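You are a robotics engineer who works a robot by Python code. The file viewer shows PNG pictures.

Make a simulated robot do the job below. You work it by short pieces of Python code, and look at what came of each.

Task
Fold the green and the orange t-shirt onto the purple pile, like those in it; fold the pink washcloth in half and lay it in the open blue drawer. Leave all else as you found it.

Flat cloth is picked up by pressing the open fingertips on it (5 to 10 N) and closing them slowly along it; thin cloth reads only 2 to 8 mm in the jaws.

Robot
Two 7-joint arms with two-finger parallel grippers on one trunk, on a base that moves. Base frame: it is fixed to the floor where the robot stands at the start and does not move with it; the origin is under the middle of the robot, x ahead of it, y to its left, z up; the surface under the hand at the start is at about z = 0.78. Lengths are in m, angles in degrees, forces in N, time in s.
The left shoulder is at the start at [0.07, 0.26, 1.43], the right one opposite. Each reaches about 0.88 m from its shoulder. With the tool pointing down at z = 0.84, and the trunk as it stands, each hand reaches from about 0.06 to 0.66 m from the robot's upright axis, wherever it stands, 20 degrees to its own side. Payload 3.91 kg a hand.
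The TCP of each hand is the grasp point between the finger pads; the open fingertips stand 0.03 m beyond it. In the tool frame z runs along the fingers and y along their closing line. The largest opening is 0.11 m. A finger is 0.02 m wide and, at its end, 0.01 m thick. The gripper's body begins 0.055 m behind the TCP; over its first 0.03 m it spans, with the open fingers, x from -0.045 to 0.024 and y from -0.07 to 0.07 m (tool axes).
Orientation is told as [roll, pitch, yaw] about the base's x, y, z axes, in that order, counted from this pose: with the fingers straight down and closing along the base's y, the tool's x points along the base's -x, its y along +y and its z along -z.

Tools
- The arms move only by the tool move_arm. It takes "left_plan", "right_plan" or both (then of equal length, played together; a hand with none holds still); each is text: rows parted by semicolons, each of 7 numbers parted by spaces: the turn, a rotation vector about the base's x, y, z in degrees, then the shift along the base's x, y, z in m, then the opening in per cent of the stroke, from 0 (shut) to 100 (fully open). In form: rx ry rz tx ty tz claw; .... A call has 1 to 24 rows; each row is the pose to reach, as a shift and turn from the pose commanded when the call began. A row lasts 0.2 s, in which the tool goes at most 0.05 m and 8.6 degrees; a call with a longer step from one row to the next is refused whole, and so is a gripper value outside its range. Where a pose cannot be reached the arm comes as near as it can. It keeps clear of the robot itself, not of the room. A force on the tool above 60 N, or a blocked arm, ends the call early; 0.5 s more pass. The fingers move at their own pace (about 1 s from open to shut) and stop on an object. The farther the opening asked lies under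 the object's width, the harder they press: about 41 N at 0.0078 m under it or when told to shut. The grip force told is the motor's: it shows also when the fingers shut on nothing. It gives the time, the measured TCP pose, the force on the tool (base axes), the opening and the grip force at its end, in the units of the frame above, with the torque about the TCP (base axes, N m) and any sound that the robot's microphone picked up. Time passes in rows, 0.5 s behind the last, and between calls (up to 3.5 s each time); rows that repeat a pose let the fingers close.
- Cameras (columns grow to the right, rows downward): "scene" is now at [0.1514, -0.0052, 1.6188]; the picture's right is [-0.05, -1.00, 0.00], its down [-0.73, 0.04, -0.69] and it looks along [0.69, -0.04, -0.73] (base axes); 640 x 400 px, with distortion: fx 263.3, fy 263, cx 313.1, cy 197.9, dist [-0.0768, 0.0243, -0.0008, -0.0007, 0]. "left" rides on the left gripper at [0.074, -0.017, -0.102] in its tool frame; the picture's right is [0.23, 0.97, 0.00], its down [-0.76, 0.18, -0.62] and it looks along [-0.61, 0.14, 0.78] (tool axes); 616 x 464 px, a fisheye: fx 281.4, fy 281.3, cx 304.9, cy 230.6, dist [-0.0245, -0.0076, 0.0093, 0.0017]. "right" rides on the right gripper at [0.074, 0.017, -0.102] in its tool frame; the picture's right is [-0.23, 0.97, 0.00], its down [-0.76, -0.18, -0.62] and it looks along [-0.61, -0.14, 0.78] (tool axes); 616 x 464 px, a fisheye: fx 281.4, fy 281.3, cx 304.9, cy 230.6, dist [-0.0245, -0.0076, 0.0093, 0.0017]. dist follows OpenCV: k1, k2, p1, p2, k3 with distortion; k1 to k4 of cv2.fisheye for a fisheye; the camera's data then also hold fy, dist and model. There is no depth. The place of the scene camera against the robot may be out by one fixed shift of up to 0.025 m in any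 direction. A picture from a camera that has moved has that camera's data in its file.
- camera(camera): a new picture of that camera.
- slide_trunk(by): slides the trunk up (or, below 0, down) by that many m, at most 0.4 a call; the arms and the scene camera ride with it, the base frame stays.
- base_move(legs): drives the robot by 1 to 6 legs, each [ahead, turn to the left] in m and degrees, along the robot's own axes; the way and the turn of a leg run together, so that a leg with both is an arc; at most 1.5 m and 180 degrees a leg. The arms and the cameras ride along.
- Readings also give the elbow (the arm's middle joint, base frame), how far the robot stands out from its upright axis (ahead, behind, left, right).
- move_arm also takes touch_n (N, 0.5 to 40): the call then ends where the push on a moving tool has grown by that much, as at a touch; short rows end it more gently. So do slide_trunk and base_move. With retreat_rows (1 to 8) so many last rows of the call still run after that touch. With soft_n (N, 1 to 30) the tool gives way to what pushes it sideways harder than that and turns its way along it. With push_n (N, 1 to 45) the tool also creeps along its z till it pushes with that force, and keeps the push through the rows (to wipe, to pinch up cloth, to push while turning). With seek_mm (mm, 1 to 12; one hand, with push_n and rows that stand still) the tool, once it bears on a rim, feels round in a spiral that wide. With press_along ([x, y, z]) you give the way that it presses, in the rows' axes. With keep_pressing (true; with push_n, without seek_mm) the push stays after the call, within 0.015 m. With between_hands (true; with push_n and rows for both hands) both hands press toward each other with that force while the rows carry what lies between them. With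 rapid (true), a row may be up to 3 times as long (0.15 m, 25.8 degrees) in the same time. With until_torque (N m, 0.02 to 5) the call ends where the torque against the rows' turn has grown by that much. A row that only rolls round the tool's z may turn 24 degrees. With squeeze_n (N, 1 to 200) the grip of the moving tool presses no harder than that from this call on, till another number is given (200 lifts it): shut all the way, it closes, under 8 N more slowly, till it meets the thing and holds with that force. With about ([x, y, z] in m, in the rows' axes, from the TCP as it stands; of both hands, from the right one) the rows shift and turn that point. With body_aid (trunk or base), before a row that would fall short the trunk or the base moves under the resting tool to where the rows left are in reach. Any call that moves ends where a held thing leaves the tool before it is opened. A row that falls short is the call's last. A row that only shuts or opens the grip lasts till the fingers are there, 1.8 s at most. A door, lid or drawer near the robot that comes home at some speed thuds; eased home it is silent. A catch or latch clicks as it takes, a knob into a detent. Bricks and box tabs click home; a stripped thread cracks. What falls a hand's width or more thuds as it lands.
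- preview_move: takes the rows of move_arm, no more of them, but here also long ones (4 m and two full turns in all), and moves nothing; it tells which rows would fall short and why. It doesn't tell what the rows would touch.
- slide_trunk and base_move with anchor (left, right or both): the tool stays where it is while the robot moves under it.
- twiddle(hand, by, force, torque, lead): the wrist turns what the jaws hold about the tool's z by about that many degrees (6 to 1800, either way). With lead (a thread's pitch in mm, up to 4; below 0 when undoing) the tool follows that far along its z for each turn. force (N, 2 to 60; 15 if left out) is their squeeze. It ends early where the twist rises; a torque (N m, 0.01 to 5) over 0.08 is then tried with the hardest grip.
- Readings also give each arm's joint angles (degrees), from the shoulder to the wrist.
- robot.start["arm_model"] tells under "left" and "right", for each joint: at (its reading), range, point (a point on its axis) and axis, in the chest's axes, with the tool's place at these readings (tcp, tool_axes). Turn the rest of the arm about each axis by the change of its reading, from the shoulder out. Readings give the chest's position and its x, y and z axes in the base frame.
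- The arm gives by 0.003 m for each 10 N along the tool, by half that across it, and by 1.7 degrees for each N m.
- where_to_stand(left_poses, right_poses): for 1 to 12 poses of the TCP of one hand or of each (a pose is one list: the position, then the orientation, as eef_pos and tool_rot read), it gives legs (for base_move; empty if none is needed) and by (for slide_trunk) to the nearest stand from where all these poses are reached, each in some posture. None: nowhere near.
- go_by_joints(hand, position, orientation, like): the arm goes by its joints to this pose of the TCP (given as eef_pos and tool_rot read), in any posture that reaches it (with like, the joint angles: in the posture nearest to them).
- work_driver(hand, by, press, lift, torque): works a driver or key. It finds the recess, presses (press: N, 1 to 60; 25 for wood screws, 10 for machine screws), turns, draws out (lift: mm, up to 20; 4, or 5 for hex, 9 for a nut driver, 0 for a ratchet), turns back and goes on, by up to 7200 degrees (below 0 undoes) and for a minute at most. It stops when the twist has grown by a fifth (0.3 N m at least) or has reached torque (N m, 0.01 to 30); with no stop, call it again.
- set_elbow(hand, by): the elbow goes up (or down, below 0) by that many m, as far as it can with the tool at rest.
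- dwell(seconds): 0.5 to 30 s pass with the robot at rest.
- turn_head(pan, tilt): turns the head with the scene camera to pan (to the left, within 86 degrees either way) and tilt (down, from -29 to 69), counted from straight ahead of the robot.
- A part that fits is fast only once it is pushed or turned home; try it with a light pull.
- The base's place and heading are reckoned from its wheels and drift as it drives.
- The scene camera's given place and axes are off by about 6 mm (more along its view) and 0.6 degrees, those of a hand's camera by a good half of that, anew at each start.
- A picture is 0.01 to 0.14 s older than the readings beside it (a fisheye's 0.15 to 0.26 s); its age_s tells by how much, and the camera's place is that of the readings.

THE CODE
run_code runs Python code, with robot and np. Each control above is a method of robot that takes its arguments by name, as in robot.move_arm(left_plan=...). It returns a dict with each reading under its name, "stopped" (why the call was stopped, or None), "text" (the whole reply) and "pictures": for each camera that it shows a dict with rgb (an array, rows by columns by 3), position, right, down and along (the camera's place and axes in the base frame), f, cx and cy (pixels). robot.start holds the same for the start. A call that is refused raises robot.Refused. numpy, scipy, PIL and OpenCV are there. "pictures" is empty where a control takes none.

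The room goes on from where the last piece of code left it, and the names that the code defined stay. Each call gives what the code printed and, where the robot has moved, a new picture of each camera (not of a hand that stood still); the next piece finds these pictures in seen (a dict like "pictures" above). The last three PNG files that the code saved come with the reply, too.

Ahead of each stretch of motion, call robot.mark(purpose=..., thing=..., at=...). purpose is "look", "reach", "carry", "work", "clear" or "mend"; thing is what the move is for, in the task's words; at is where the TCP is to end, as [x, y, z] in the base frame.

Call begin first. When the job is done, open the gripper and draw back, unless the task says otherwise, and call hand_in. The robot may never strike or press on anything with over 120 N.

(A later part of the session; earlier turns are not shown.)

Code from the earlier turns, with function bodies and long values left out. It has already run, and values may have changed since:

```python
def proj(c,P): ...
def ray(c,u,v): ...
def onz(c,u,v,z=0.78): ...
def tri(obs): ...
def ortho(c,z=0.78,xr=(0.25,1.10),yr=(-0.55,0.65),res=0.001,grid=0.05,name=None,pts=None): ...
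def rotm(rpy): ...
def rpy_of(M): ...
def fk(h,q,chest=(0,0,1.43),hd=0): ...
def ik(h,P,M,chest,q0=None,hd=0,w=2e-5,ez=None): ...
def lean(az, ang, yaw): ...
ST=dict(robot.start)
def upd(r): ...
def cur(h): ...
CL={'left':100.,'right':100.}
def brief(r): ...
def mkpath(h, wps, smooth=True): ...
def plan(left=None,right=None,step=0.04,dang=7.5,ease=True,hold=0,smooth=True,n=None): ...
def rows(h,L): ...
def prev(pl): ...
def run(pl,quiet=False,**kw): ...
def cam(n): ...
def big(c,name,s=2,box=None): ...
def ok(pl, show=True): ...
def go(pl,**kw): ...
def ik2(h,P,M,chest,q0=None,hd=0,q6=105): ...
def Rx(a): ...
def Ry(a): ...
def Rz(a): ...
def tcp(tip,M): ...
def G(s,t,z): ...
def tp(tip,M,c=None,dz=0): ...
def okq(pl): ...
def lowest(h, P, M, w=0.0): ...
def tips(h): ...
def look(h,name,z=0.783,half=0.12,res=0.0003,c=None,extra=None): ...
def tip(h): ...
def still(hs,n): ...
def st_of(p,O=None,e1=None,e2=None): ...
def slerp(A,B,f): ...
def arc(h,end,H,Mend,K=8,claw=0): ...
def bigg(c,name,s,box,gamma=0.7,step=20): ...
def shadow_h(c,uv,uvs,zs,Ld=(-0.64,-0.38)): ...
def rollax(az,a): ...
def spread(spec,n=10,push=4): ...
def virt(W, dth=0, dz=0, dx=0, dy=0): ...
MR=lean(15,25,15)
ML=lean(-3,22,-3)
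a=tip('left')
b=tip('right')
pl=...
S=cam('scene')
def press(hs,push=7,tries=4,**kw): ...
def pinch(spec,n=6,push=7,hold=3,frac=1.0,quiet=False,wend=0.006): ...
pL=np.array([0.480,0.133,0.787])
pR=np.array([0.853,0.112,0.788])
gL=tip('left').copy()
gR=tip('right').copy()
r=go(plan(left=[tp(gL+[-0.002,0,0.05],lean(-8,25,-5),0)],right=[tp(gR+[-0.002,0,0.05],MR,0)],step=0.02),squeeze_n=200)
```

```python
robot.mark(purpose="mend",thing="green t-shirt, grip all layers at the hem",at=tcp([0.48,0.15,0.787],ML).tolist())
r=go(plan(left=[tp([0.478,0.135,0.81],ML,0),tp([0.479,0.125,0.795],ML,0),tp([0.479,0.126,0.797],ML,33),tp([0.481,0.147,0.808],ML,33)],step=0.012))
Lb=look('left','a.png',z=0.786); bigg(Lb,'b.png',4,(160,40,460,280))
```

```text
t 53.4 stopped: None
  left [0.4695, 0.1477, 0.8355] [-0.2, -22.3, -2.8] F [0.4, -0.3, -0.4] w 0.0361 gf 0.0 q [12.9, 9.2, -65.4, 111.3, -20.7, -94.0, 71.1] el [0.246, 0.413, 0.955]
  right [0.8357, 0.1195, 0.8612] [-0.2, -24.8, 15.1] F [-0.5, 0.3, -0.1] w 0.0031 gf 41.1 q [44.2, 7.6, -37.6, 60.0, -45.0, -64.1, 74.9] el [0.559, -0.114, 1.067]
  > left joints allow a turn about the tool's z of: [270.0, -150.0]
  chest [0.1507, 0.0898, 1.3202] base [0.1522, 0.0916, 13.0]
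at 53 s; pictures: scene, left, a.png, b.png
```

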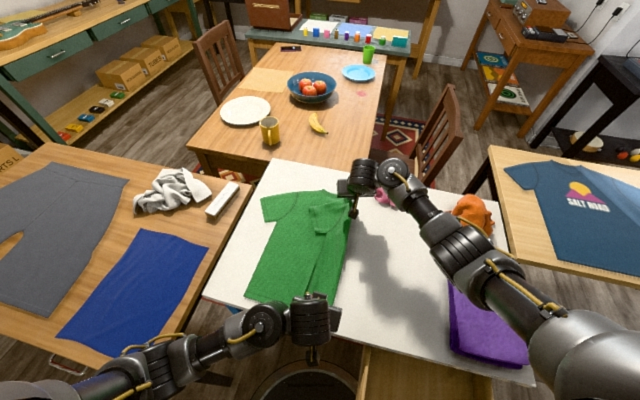

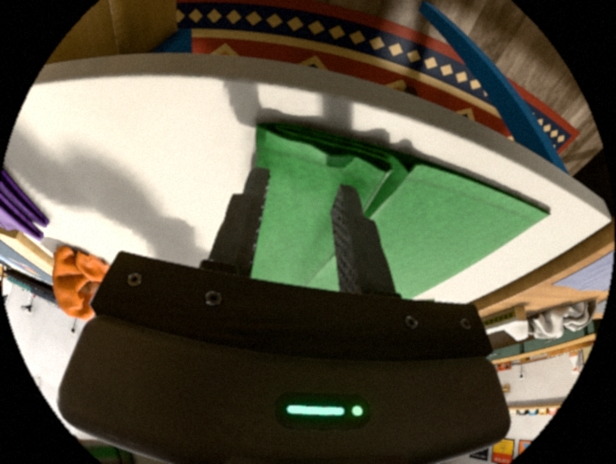

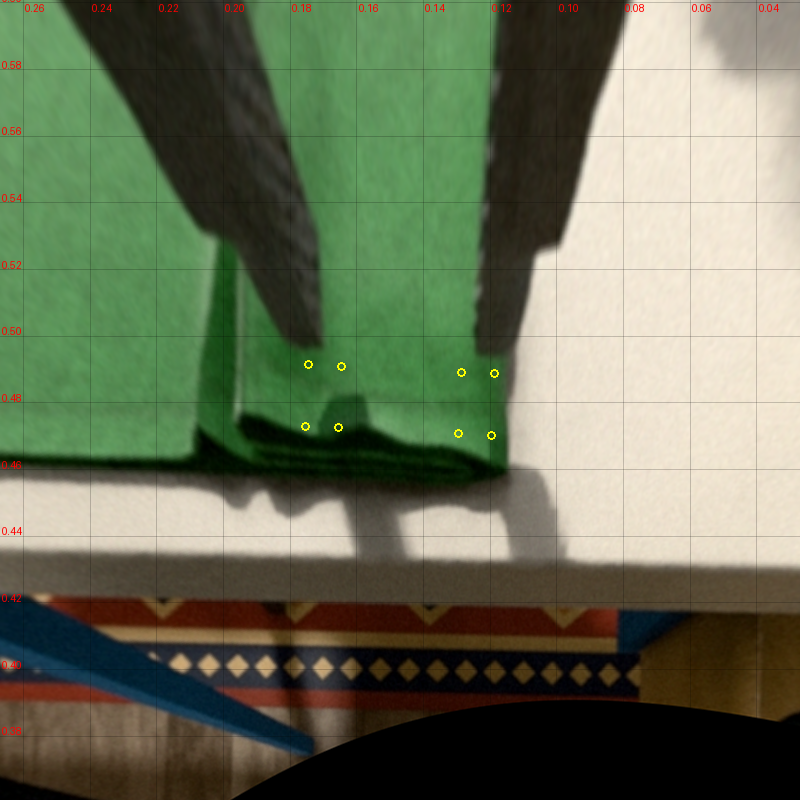

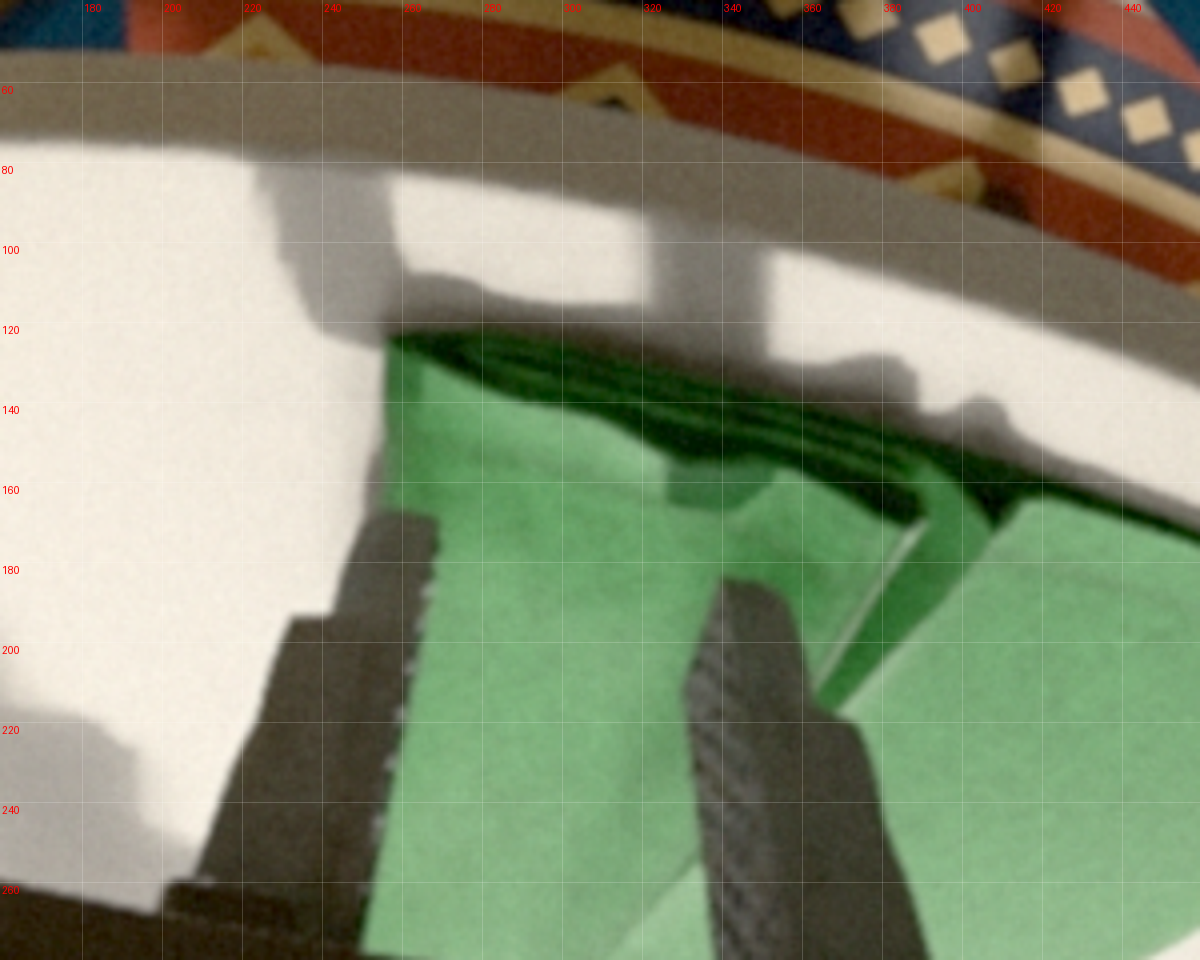

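```python
r=go(plan(left=[tp([0.484,0.150,0.787],ML)],step=0.012),quiet=True)
r=press(('left',))
r=pinch({'left':1},n=8)
bigg(cam('left'),'b.png',4,(160,40,460,280))
```

```text
press 1 [(array([0.484, 0.149, 0.787]), [-0.8, 1.1, 6.8])]
t 57.8 stopped: None
  left [0.4738, 0.1643, 0.8153] [0.0, -22.0, -3.2] F [-0.8, -0.4, 7.7] w 0.0044 gf 41.1 q [13.3, 11.7, -65.2, 109.1, -20.7, -89.7, 71.1] el [0.244, 0.429, 0.957]
  right [0.8353, 0.1193, 0.8615] [-0.2, -24.9, 15.1] F [-0.5, 0.2, -0.3] w 0.0031 gf 41.1 q [44.2, 7.6, -37.6, 60.0, -45.0, -64.0, 74.9] el [0.559, -0.114, 1.067]
  > left joints allow a turn about the tool's z of: [280.0, -170.0]
  chest [0.1501, 0.0895, 1.3202] base [0.1522, 0.0916, 13.0]
at 58 s; pictures: scene, left, b.png
```

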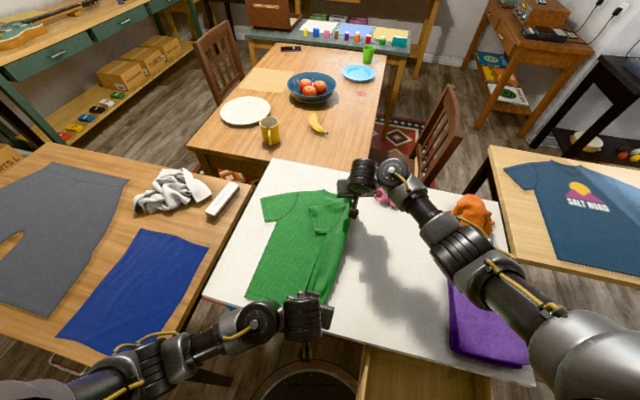

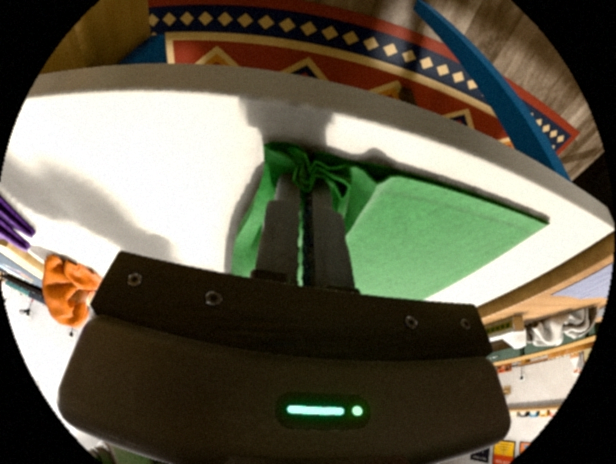

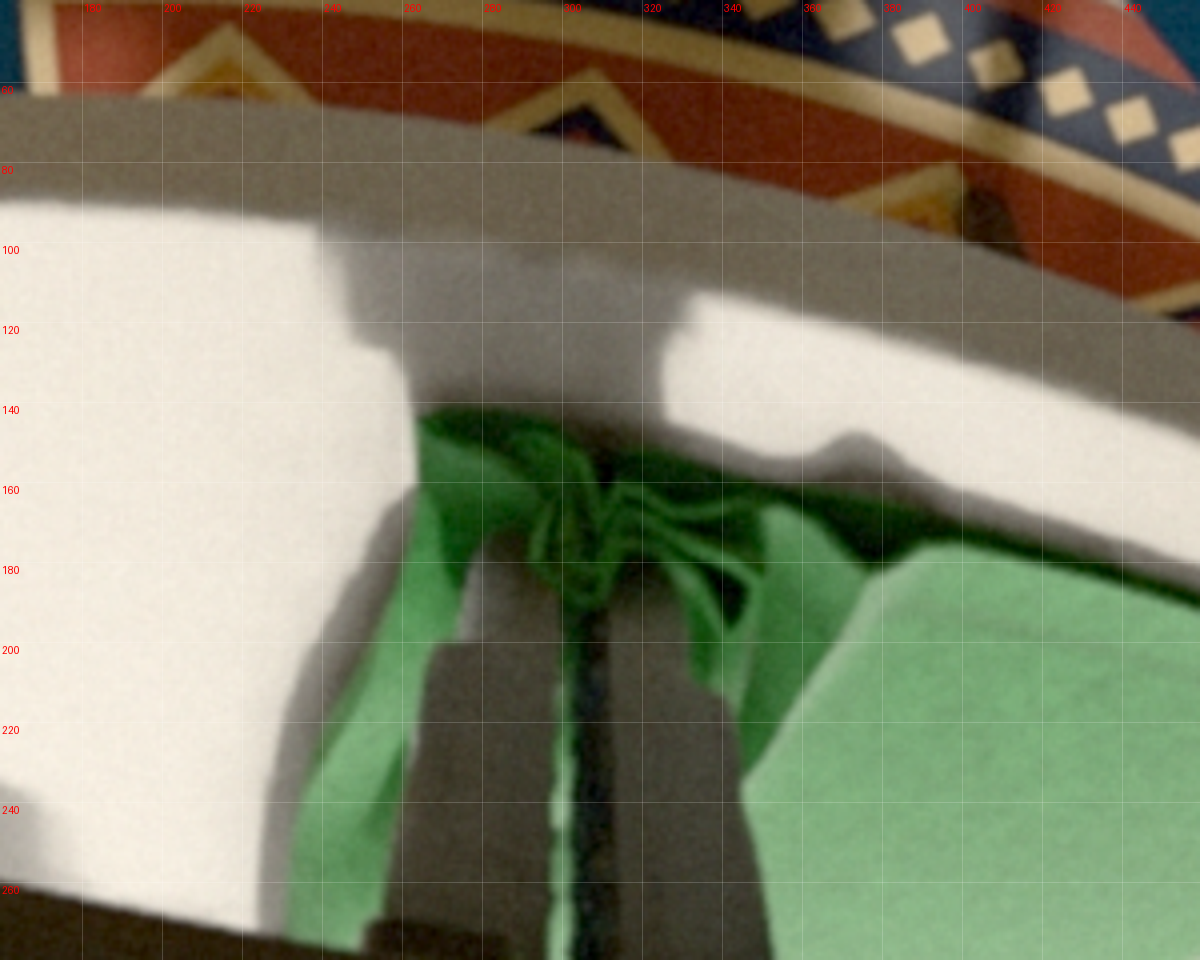

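```python
gL=tip('left').copy()
MRm=lean(15,28,15); MLm=lean(-15,28,-10)
robot.mark(purpose="work",thing="green t-shirt, roll the middle over the left flap",at=tcp([0.84,0.28,0.81],MR).tolist())
pl=plan(left=[tp([0.482,0.16,0.84],lean(-8,25,-6),0),tp([0.478,0.12,0.875],MLm,0),tp([0.474,0.075,0.882],MLm,0)],
        right=[tp([0.847,0.112,0.86],MR,0),tp([0.843,0.078,0.885],MRm,0),tp([0.839,0.035,0.89],MRm,0)],step=0.025,dang=6)
r=go(pl)
S=cam('scene'); ortho(S,z=0.783,name='c.png',xr=(0.4,1.0),yr=(-0.15,0.5),res=0.0007)
Lb=look('left','a.png',z=0.783,half=0.16,res=0.0004,c=[0.55,0.16]); Rb=look('right','b.png',z=0.783,half=0.16,res=0.0004,c=[0.8,0.16])
```

```text
t 59.9 stopped: None
  left [0.4605, 0.08, 0.9059] [-2.7, -27.9, -9.2] F [0.8, 0.7, -0.1] w 0.0044 gf 41.0 q [14.8, 1.6, -69.2, 117.1, -23.6, -100.8, 70.5] el [0.268, 0.365, 0.956]
  right [0.8265, 0.0313, 0.916] [0.5, -27.8, 14.9] F [-0.8, 0.2, -0.5] w 0.0031 gf 41.3 q [37.7, 13.6, -18.4, 78.7, -70.3, -71.9, 84.4] el [0.539, -0.168, 1.045]
  > left joints allow a turn about the tool's z of: [60.0, -120.0]
  > right joints allow a turn about the tool's z of: [230.0, -330.0]
  chest [0.1507, 0.0896, 1.3195] base [0.1522, 0.0916, 13.0]
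at 60 s; pictures: scene, right, left, c.png, a.png, b.png
```

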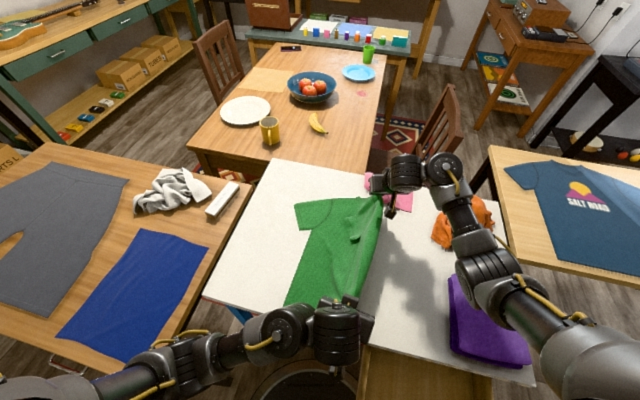

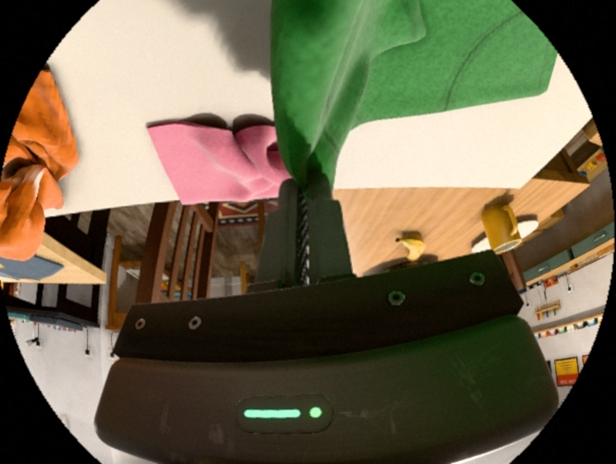

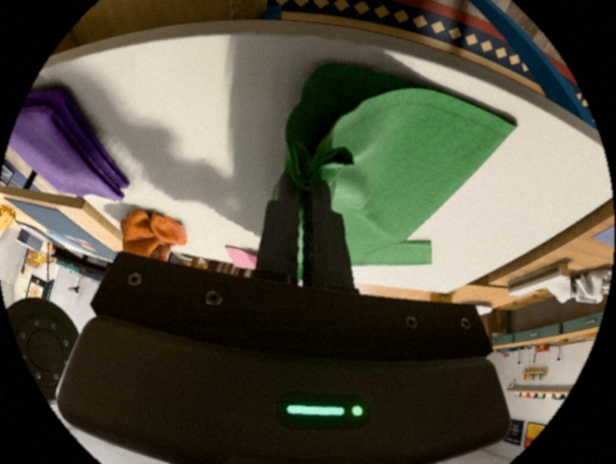

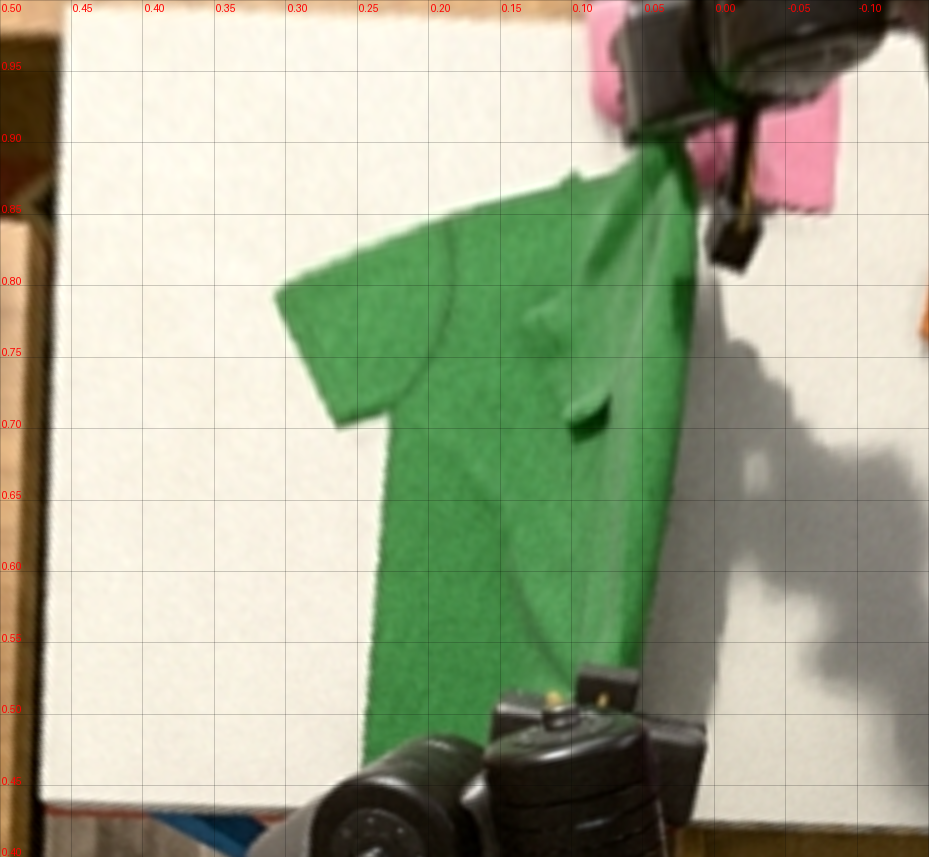

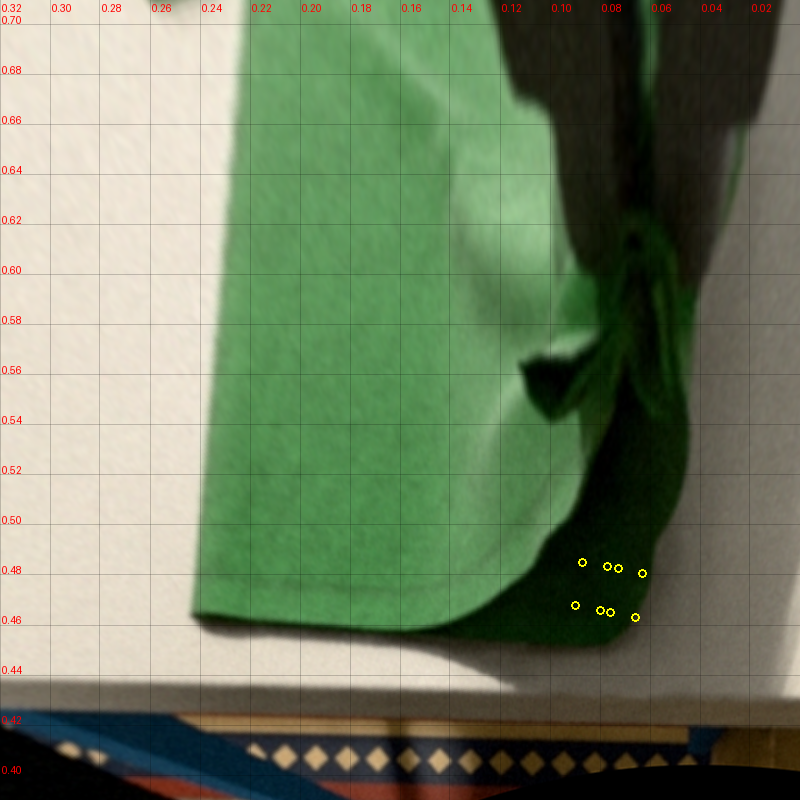

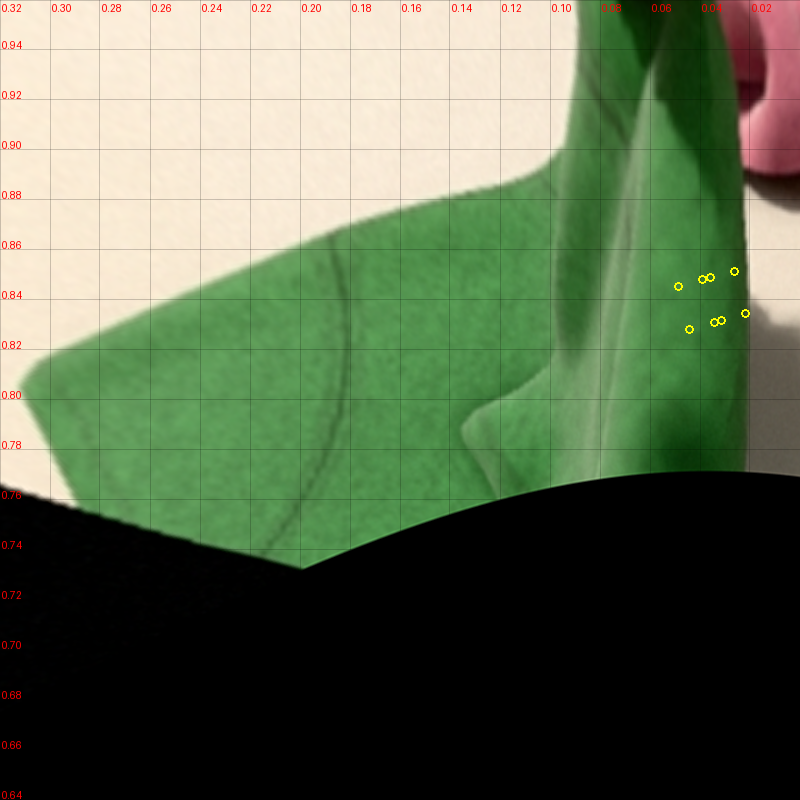

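```python
def roll_plan(extra,MR2,ML2,zend=0.803):
    a=tip('left'); b=tip('right')
    fL=0.29-0.112-extra; fR=0.271-0.12-extra   # left fold line at hem and shoulder
    Lw=[];Rw=[]
    if extra>0: Lw.append(tp(a+[0,-extra,0],MLm,0)); Rw.append(tp(b+[0,-extra,0],MRm,0))
    for f,(dl,zl),(dr,zr) in ((0.15,(-0.06,0.885),(-0.08,0.905)),(0.35,(-0.01,0.888),(-0.02,0.925)),(0.55,(0.04,0.878),(0.05,0.915)),(0.8,(0.085,0.848),(0.115,0.872)),(1,(0.112,zend),(0.153,zend))):
        Lw.append(tp([0.478+0.003*f,fL+dl,zl],slerp(MLm,ML2,min(1,f*1.2)),0)); Rw.append(tp([0.842+0.012*f,fR+dr,zr],slerp(MRm,MR2,f),0))
    return plan(left=Lw,right=Rw,step=0.028,dang=6)
for extra in (0,0.02,0.035):
  for MR2 in (lean(28,36,5),lean(30,42,5)):
    for ML2 in (Rx(-15)@lean(0,36,0),Rx(-22)@lean(0,33,0)):
        print(extra,rpy_of(MR2).round(),rpy_of(ML2).round(),okq(roll_plan(extra,MR2,ML2)))
print(lowest('right',tcp([0,0,0.803],lean(30,42,5)),lean(30,42,5)))
```

```text
0 [ 16. -33.   0.] [-18. -35.  11.] right rows 13-13/13 the arm is stretched; short by 0.006 m and 0.0 degrees; the last pose is in reach with the
0 [ 16. -33.   0.] [-26. -30.  14.] left rows 9-13/13 the arm would meet the robot's body; short by 0.021 m and 3.0 degrees; another posture of  | right rows 13-13/13 the arm is stretched; short by 0.006 m and 0.0 degrees; the last pose is in reach with the
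0 [ 21. -37.  -2.] [-18. -35.  11.] OK
0 [ 21. -37.  -2.] [-26. -30.  14.] left rows 9-13/13 the arm would meet the robot's body; short by 0.021 m and 3.0 degrees; another posture of 
0.02 [ 16. -33.   0.] [-18. -35.  11.] OK
0.02 [ 16. -33.   0.] [-26. -30.  14.] left rows 9-14/14 the arm would meet the robot's body; short by 0.014 m and 2.0 degrees; another posture of 
0.02 [ 21. -37.  -2.] [-18. -35.  11.] OK
0.02 [ 21. -37.  -2.] [-26. -30.  14.] left rows 9-14/14 the arm would meet the robot's body; short by 0.014 m and 2.0 degrees; another posture of 
0.035 [ 16. -33.   0.] [-18. -35.  11.] OK
0.035 [ 16. -33.   0.] [-26. -30.  14.] left rows 10-15/15 the arm would meet the robot's body; short by 0.006 m and 1.0 degrees; another posture of 
0.035 [ 21. -37.  -2.] [-18. -35.  11.] OK
0.035 [ 21. -37.  -2.] [-26. -30.  14.] left rows 10-15/15 the arm would meet the robot's body; short by 0.006 m and 1.0 degrees; another posture of 
(np.float64(0.832), np.float64(0.836))
at 60 s; pictures: scene
```

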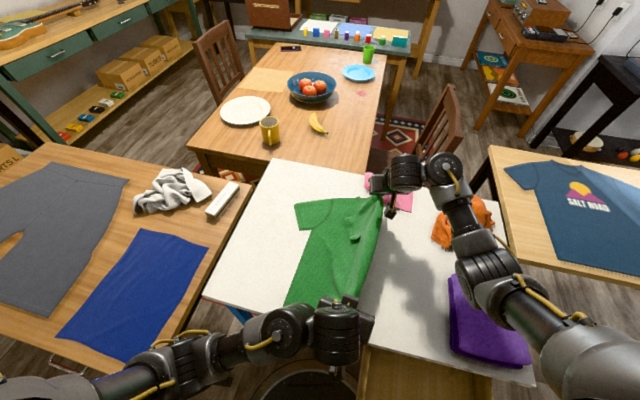

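```python
def roll_plan(extra,MR2,ML2,zend=0.803):
    a=tip('left'); b=tip('right')
    fL=0.29-0.112-extra; fR=0.271-0.12-extra
    Lw=[tp(a+[0,-extra,0],MLm,0)]; Rw=[tp(b+[0,-extra,0],MRm,0)]
    for f,(dl,zl),(dr,zr) in ((0.15,(-0.06,0.885),(-0.08,0.905)),(0.35,(-0.01,0.888),(-0.02,0.925)),(0.55,(0.04,0.878),(0.05,0.915)),(0.8,(0.085,0.848),(0.115,0.872)),(1,(0.110,zend),(0.150,zend))):
        Lw.append(tp([0.478+0.016*f,fL+dl,zl],slerp(MLm,ML2,min(1,f*1.2)),0)); Rw.append(tp([0.843+0.023*f,fR+dr,zr],slerp(MRm,MR2,f),0))
    return plan(left=Lw,right=Rw,step=0.028,dang=6)
MR2=lean(27,38,3); ML2=Rx(-15)@lean(0,36,0)
r=go(roll_plan(0.03,MR2,ML2,0.806))
S=cam('scene'); ortho(S,z=0.788,name='c.png',xr=(0.4,1.0),yr=(-0.15,0.5),res=0.0007)
Lb=look('left','a.png',z=0.786,half=0.16,res=0.0004,c=[0.55,0.22]); Rb=look('right','b.png',z=0.788,half=0.16,res=0.0004,c=[0.8,0.22])
```

```text
t 64.2 stopped: None
  left [0.4762, 0.2644, 0.8293] [-18.2, -34.4, 10.8] F [0.2, -0.2, -0.1] w 0.0042 gf 41.0 q [57.9, 26.6, -135.8, 119.4, 32.0, -65.3, 96.4] el [0.401, 0.57, 1.117]
  right [0.8492, 0.2623, 0.83] [17.5, -34.0, -2.5] F [-1.0, -0.1, 0.0] w 0.0031 gf 41.2 q [50.7, -9.2, -54.3, 29.6, -13.4, -37.3, 76.9] el [0.548, 0.004, 1.101]
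  > left joints allow a turn about the tool's z of: [280.0, -160.0]
  > right joints allow a turn about the tool's z of: [70.0, -340.0]
  chest [0.1506, 0.0898, 1.3205] base [0.1522, 0.0916, 13.0]
at 65 s; pictures: scene, right, left, c.png, a.png, b.png
```

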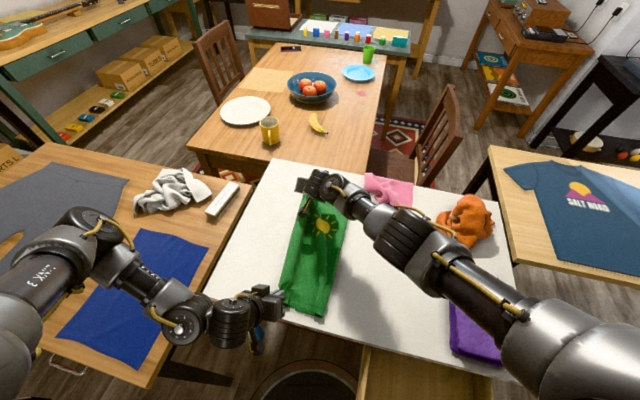

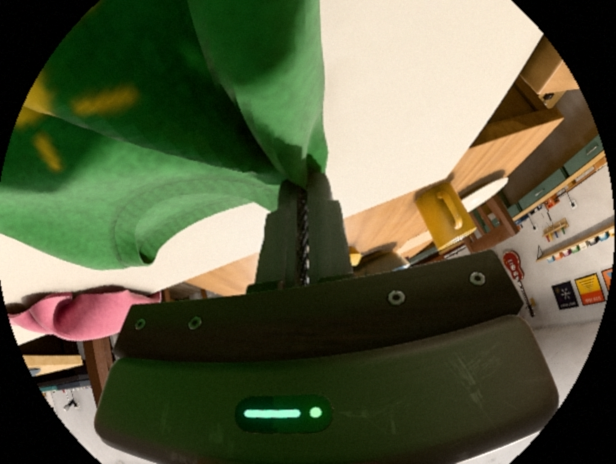

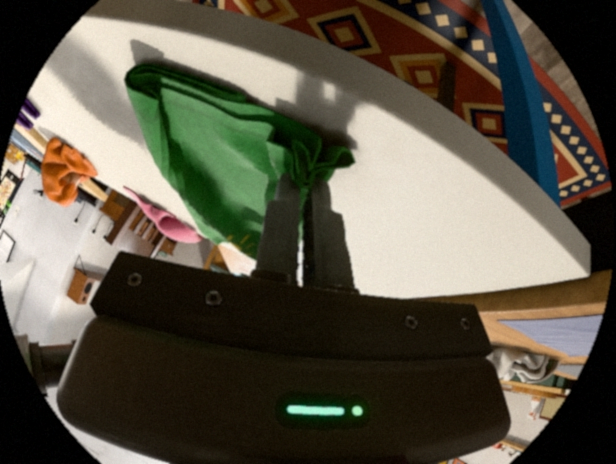

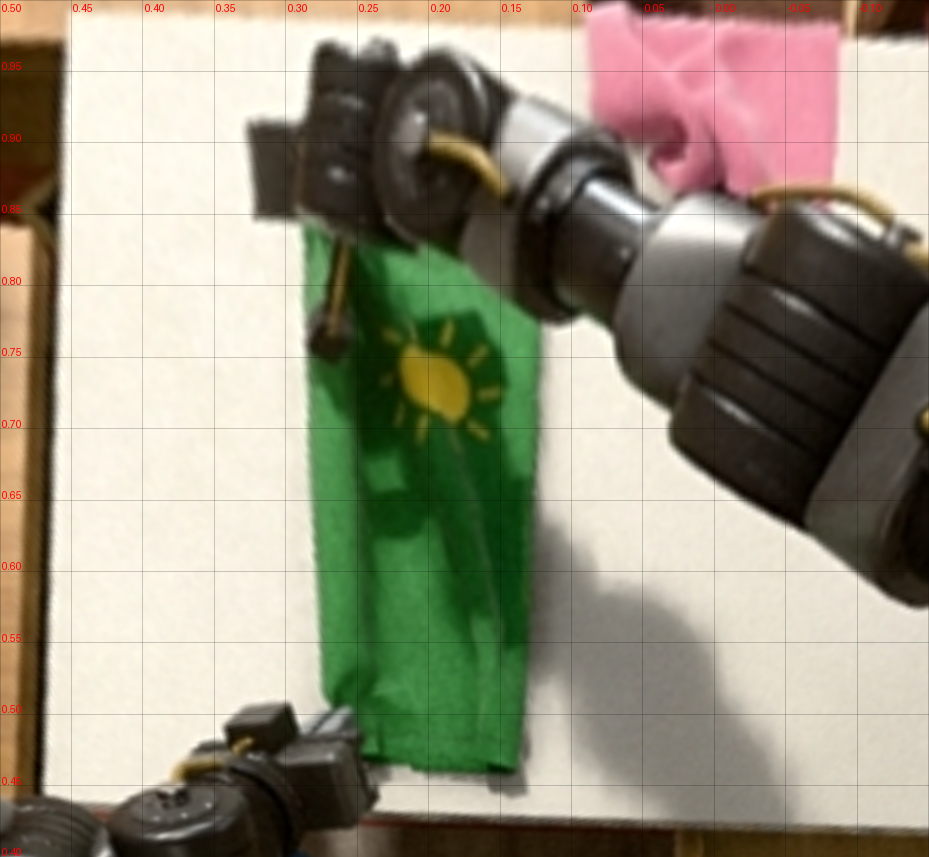

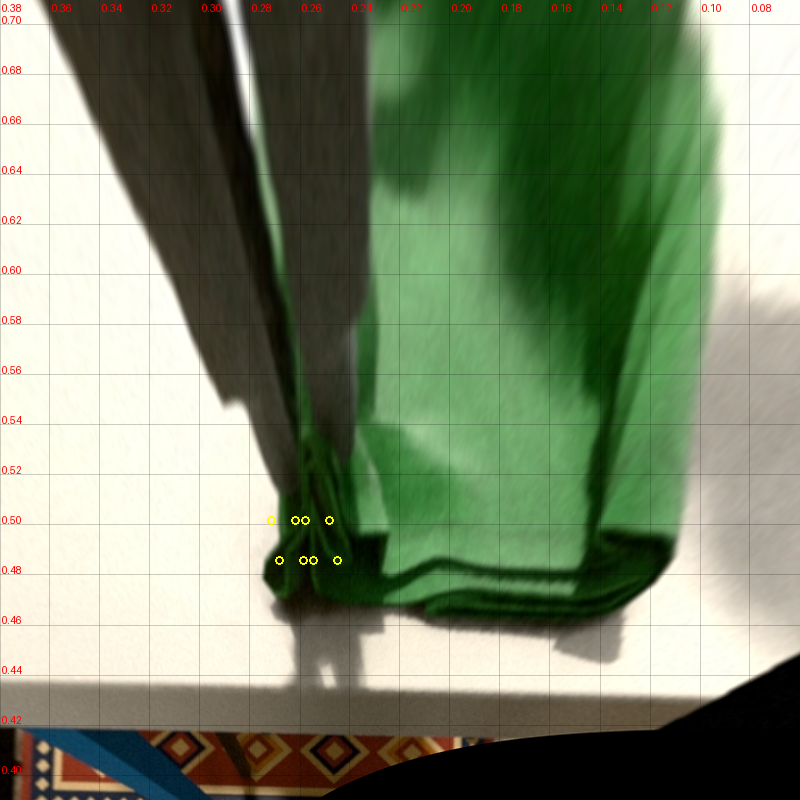

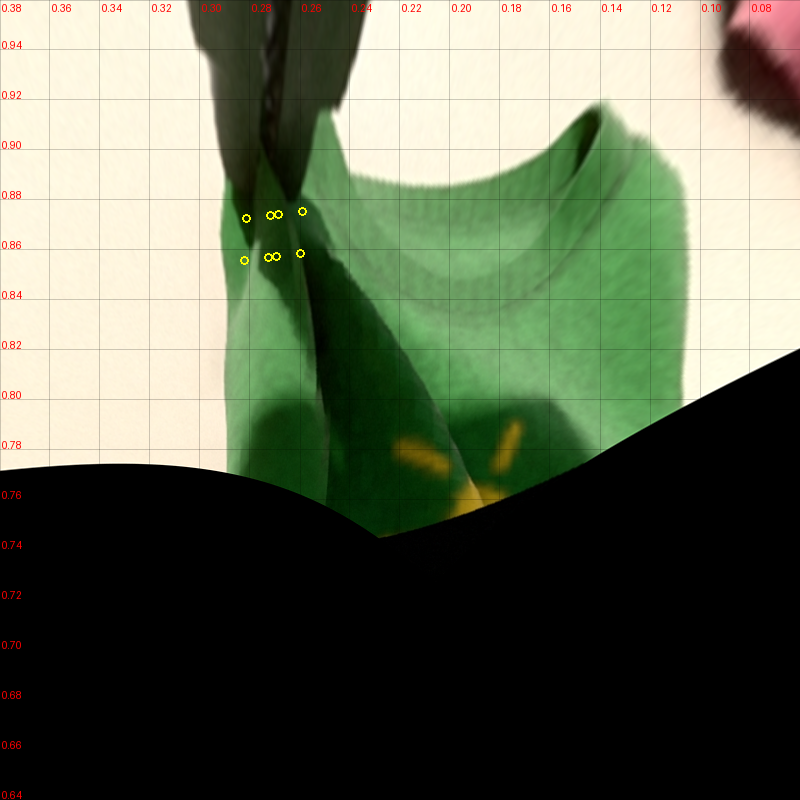

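```python
a=tip('left'); b=tip('right')
ML=rollax(0,6)@lean(0,28,0); MR=rollax(10,6)@lean(10,34,10)
robot.mark(purpose="clear",thing="green t-shirt",at=tcp([0.83,0.225,0.84],MR).tolist())
pl=plan(left=[tp(a+[0,0.004,0.003],ML2,30),tp(a+[0,0.004,0.035],Rx(-8)@lean(0,35,0),30),tp([0.51,0.22,0.84],ML,0)],
        right=[tp(b+[0,0.002,0.003],MR2,30),tp(b+[-0.008,0,0.035],MR2,30),tp([0.83,0.225,0.84],MR,0)],step=0.015,dang=5)
print(okq(pl))
r=go(pl)
S=cam('scene'); ortho(S,z=0.79,name='c.png',xr=(0.4,1.0),yr=(-0.15,0.5),res=0.0007)
Lb=look('left','a.png',z=0.795,half=0.16,res=0.0004,c=[0.55,0.22]); Rb=look('right','b.png',z=0.795,half=0.16,res=0.0004,c=[0.8,0.22])
```

```text
OK
t 67.6 stopped: None
  left [0.4961, 0.2173, 0.8665] [6.6, -27.8, -3.3] F [0.1, 0.2, -0.1] w 0.0 gf 31.6 q [16.9, 15.8, -63.8, 118.0, -21.8, -98.2, 71.7] el [0.259, 0.461, 0.968]
  right [0.8139, 0.2208, 0.8643] [7.0, -33.9, 6.2] F [-0.4, 0.2, -0.1] w 0.0 gf 31.8 q [45.2, 1.7, -53.8, 59.9, -23.7, -60.2, 80.3] el [0.549, -0.07, 1.066]
  > left joints allow a turn about the tool's z of: [260.0, -110.0]
  > right joints allow a turn about the tool's z of: [110.0, -350.0]
  chest [0.1506, 0.0904, 1.32] base [0.1522, 0.0916, 13.0]
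at 68 s; pictures: scene, right, left, c.png, a.png, b.png
```

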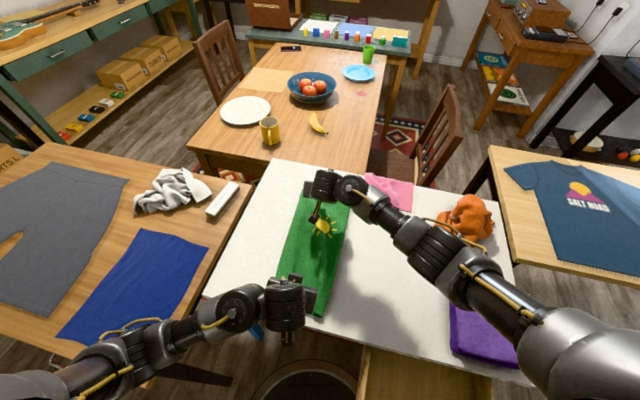

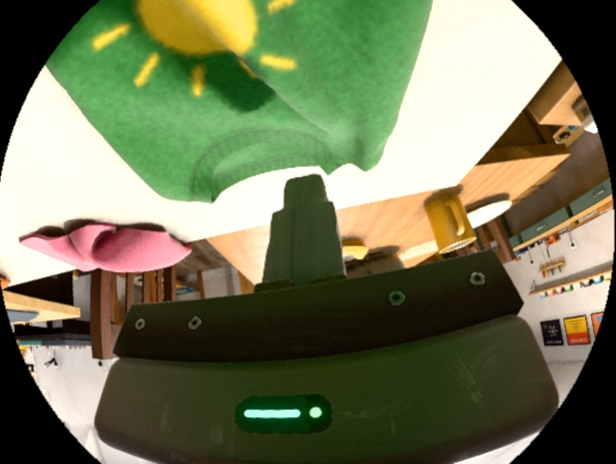

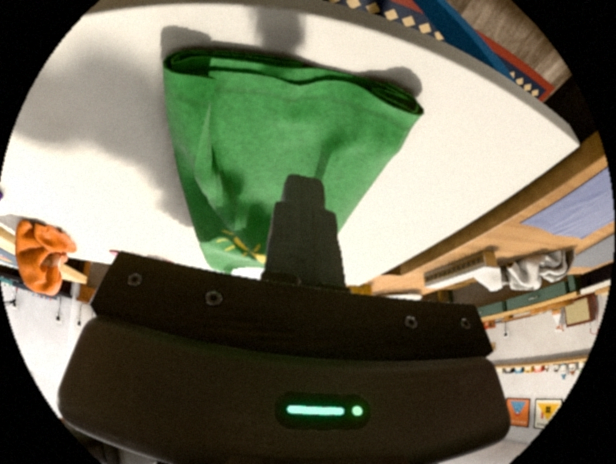

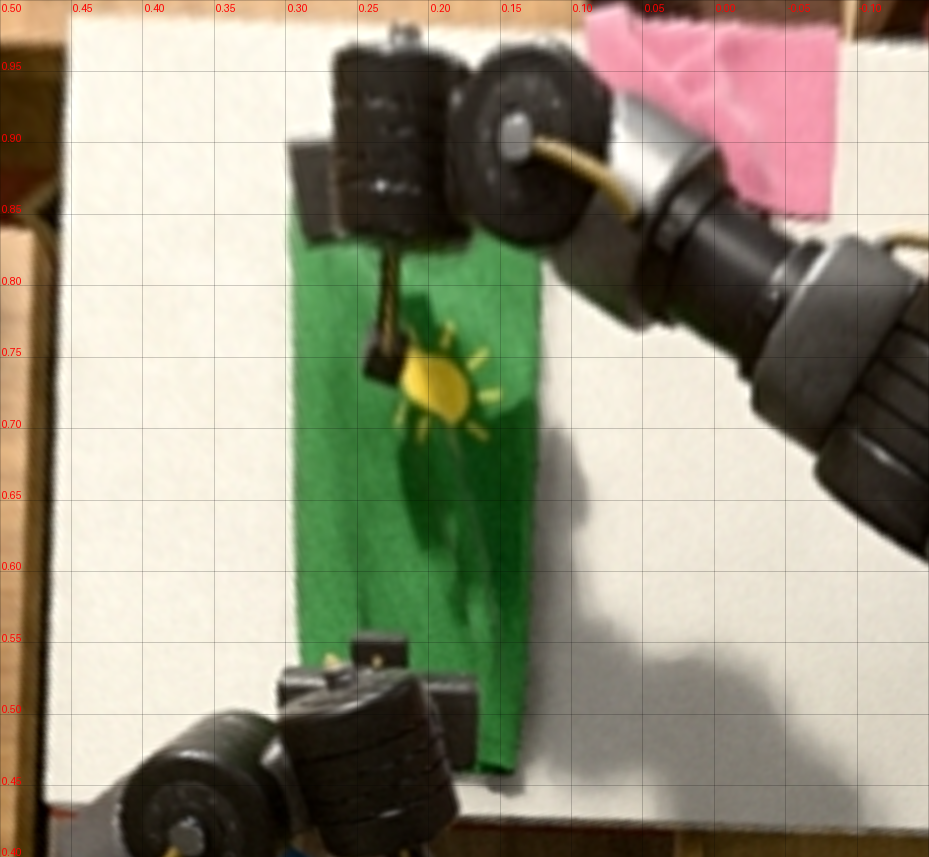

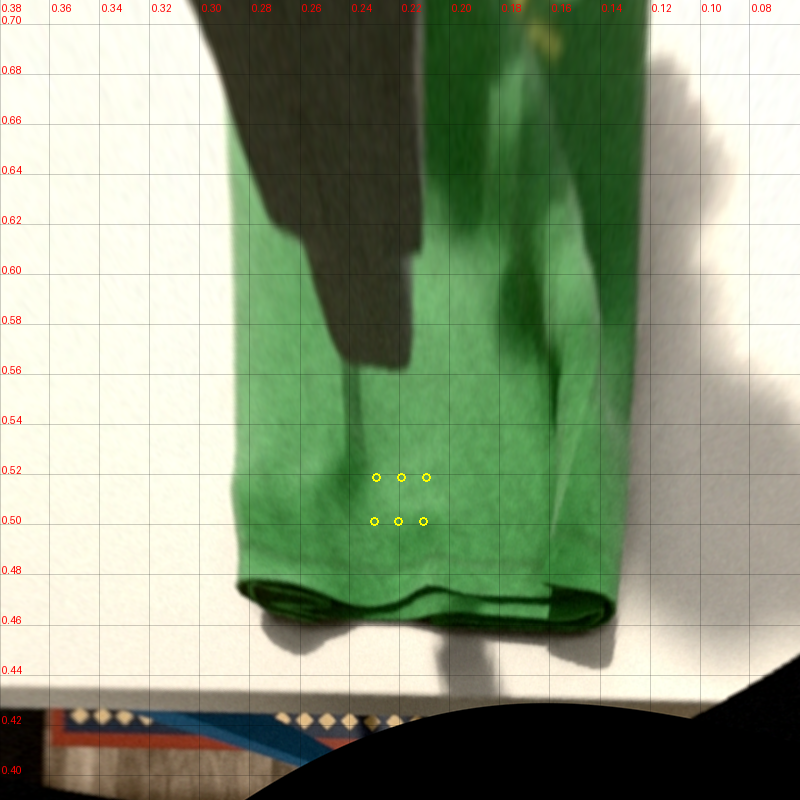

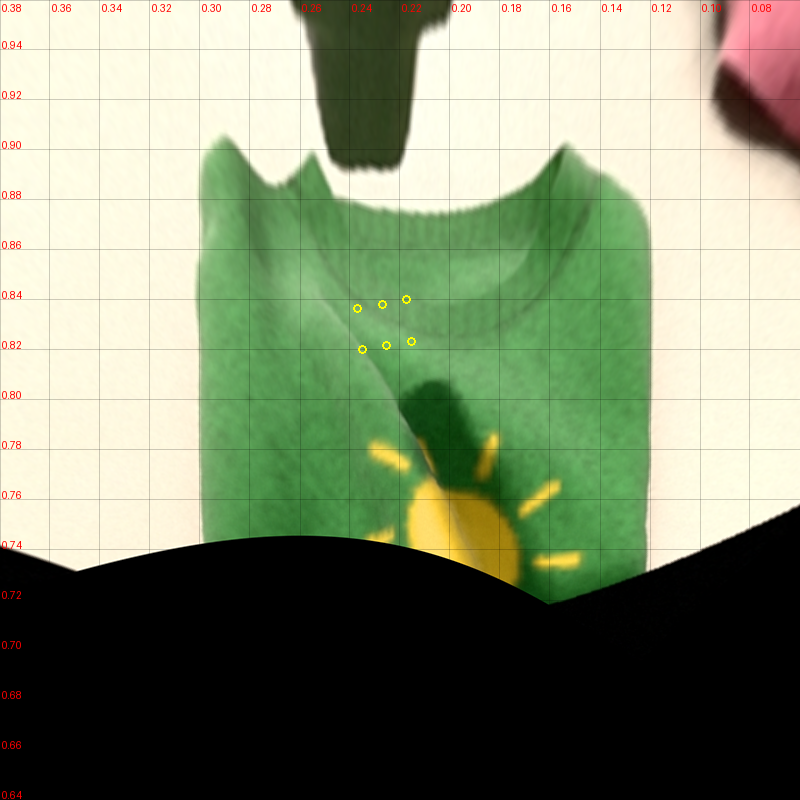

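```python
bigg(Lb,'a.png',4,(140,20,440,290)); bigg(Rb,'b.png',2.8,(30,0,450,230)); bigg(S,'c.png',7,(265,185,365,325))
```

```text
at 68 s; pictures: a.png, b.png, c.png
```

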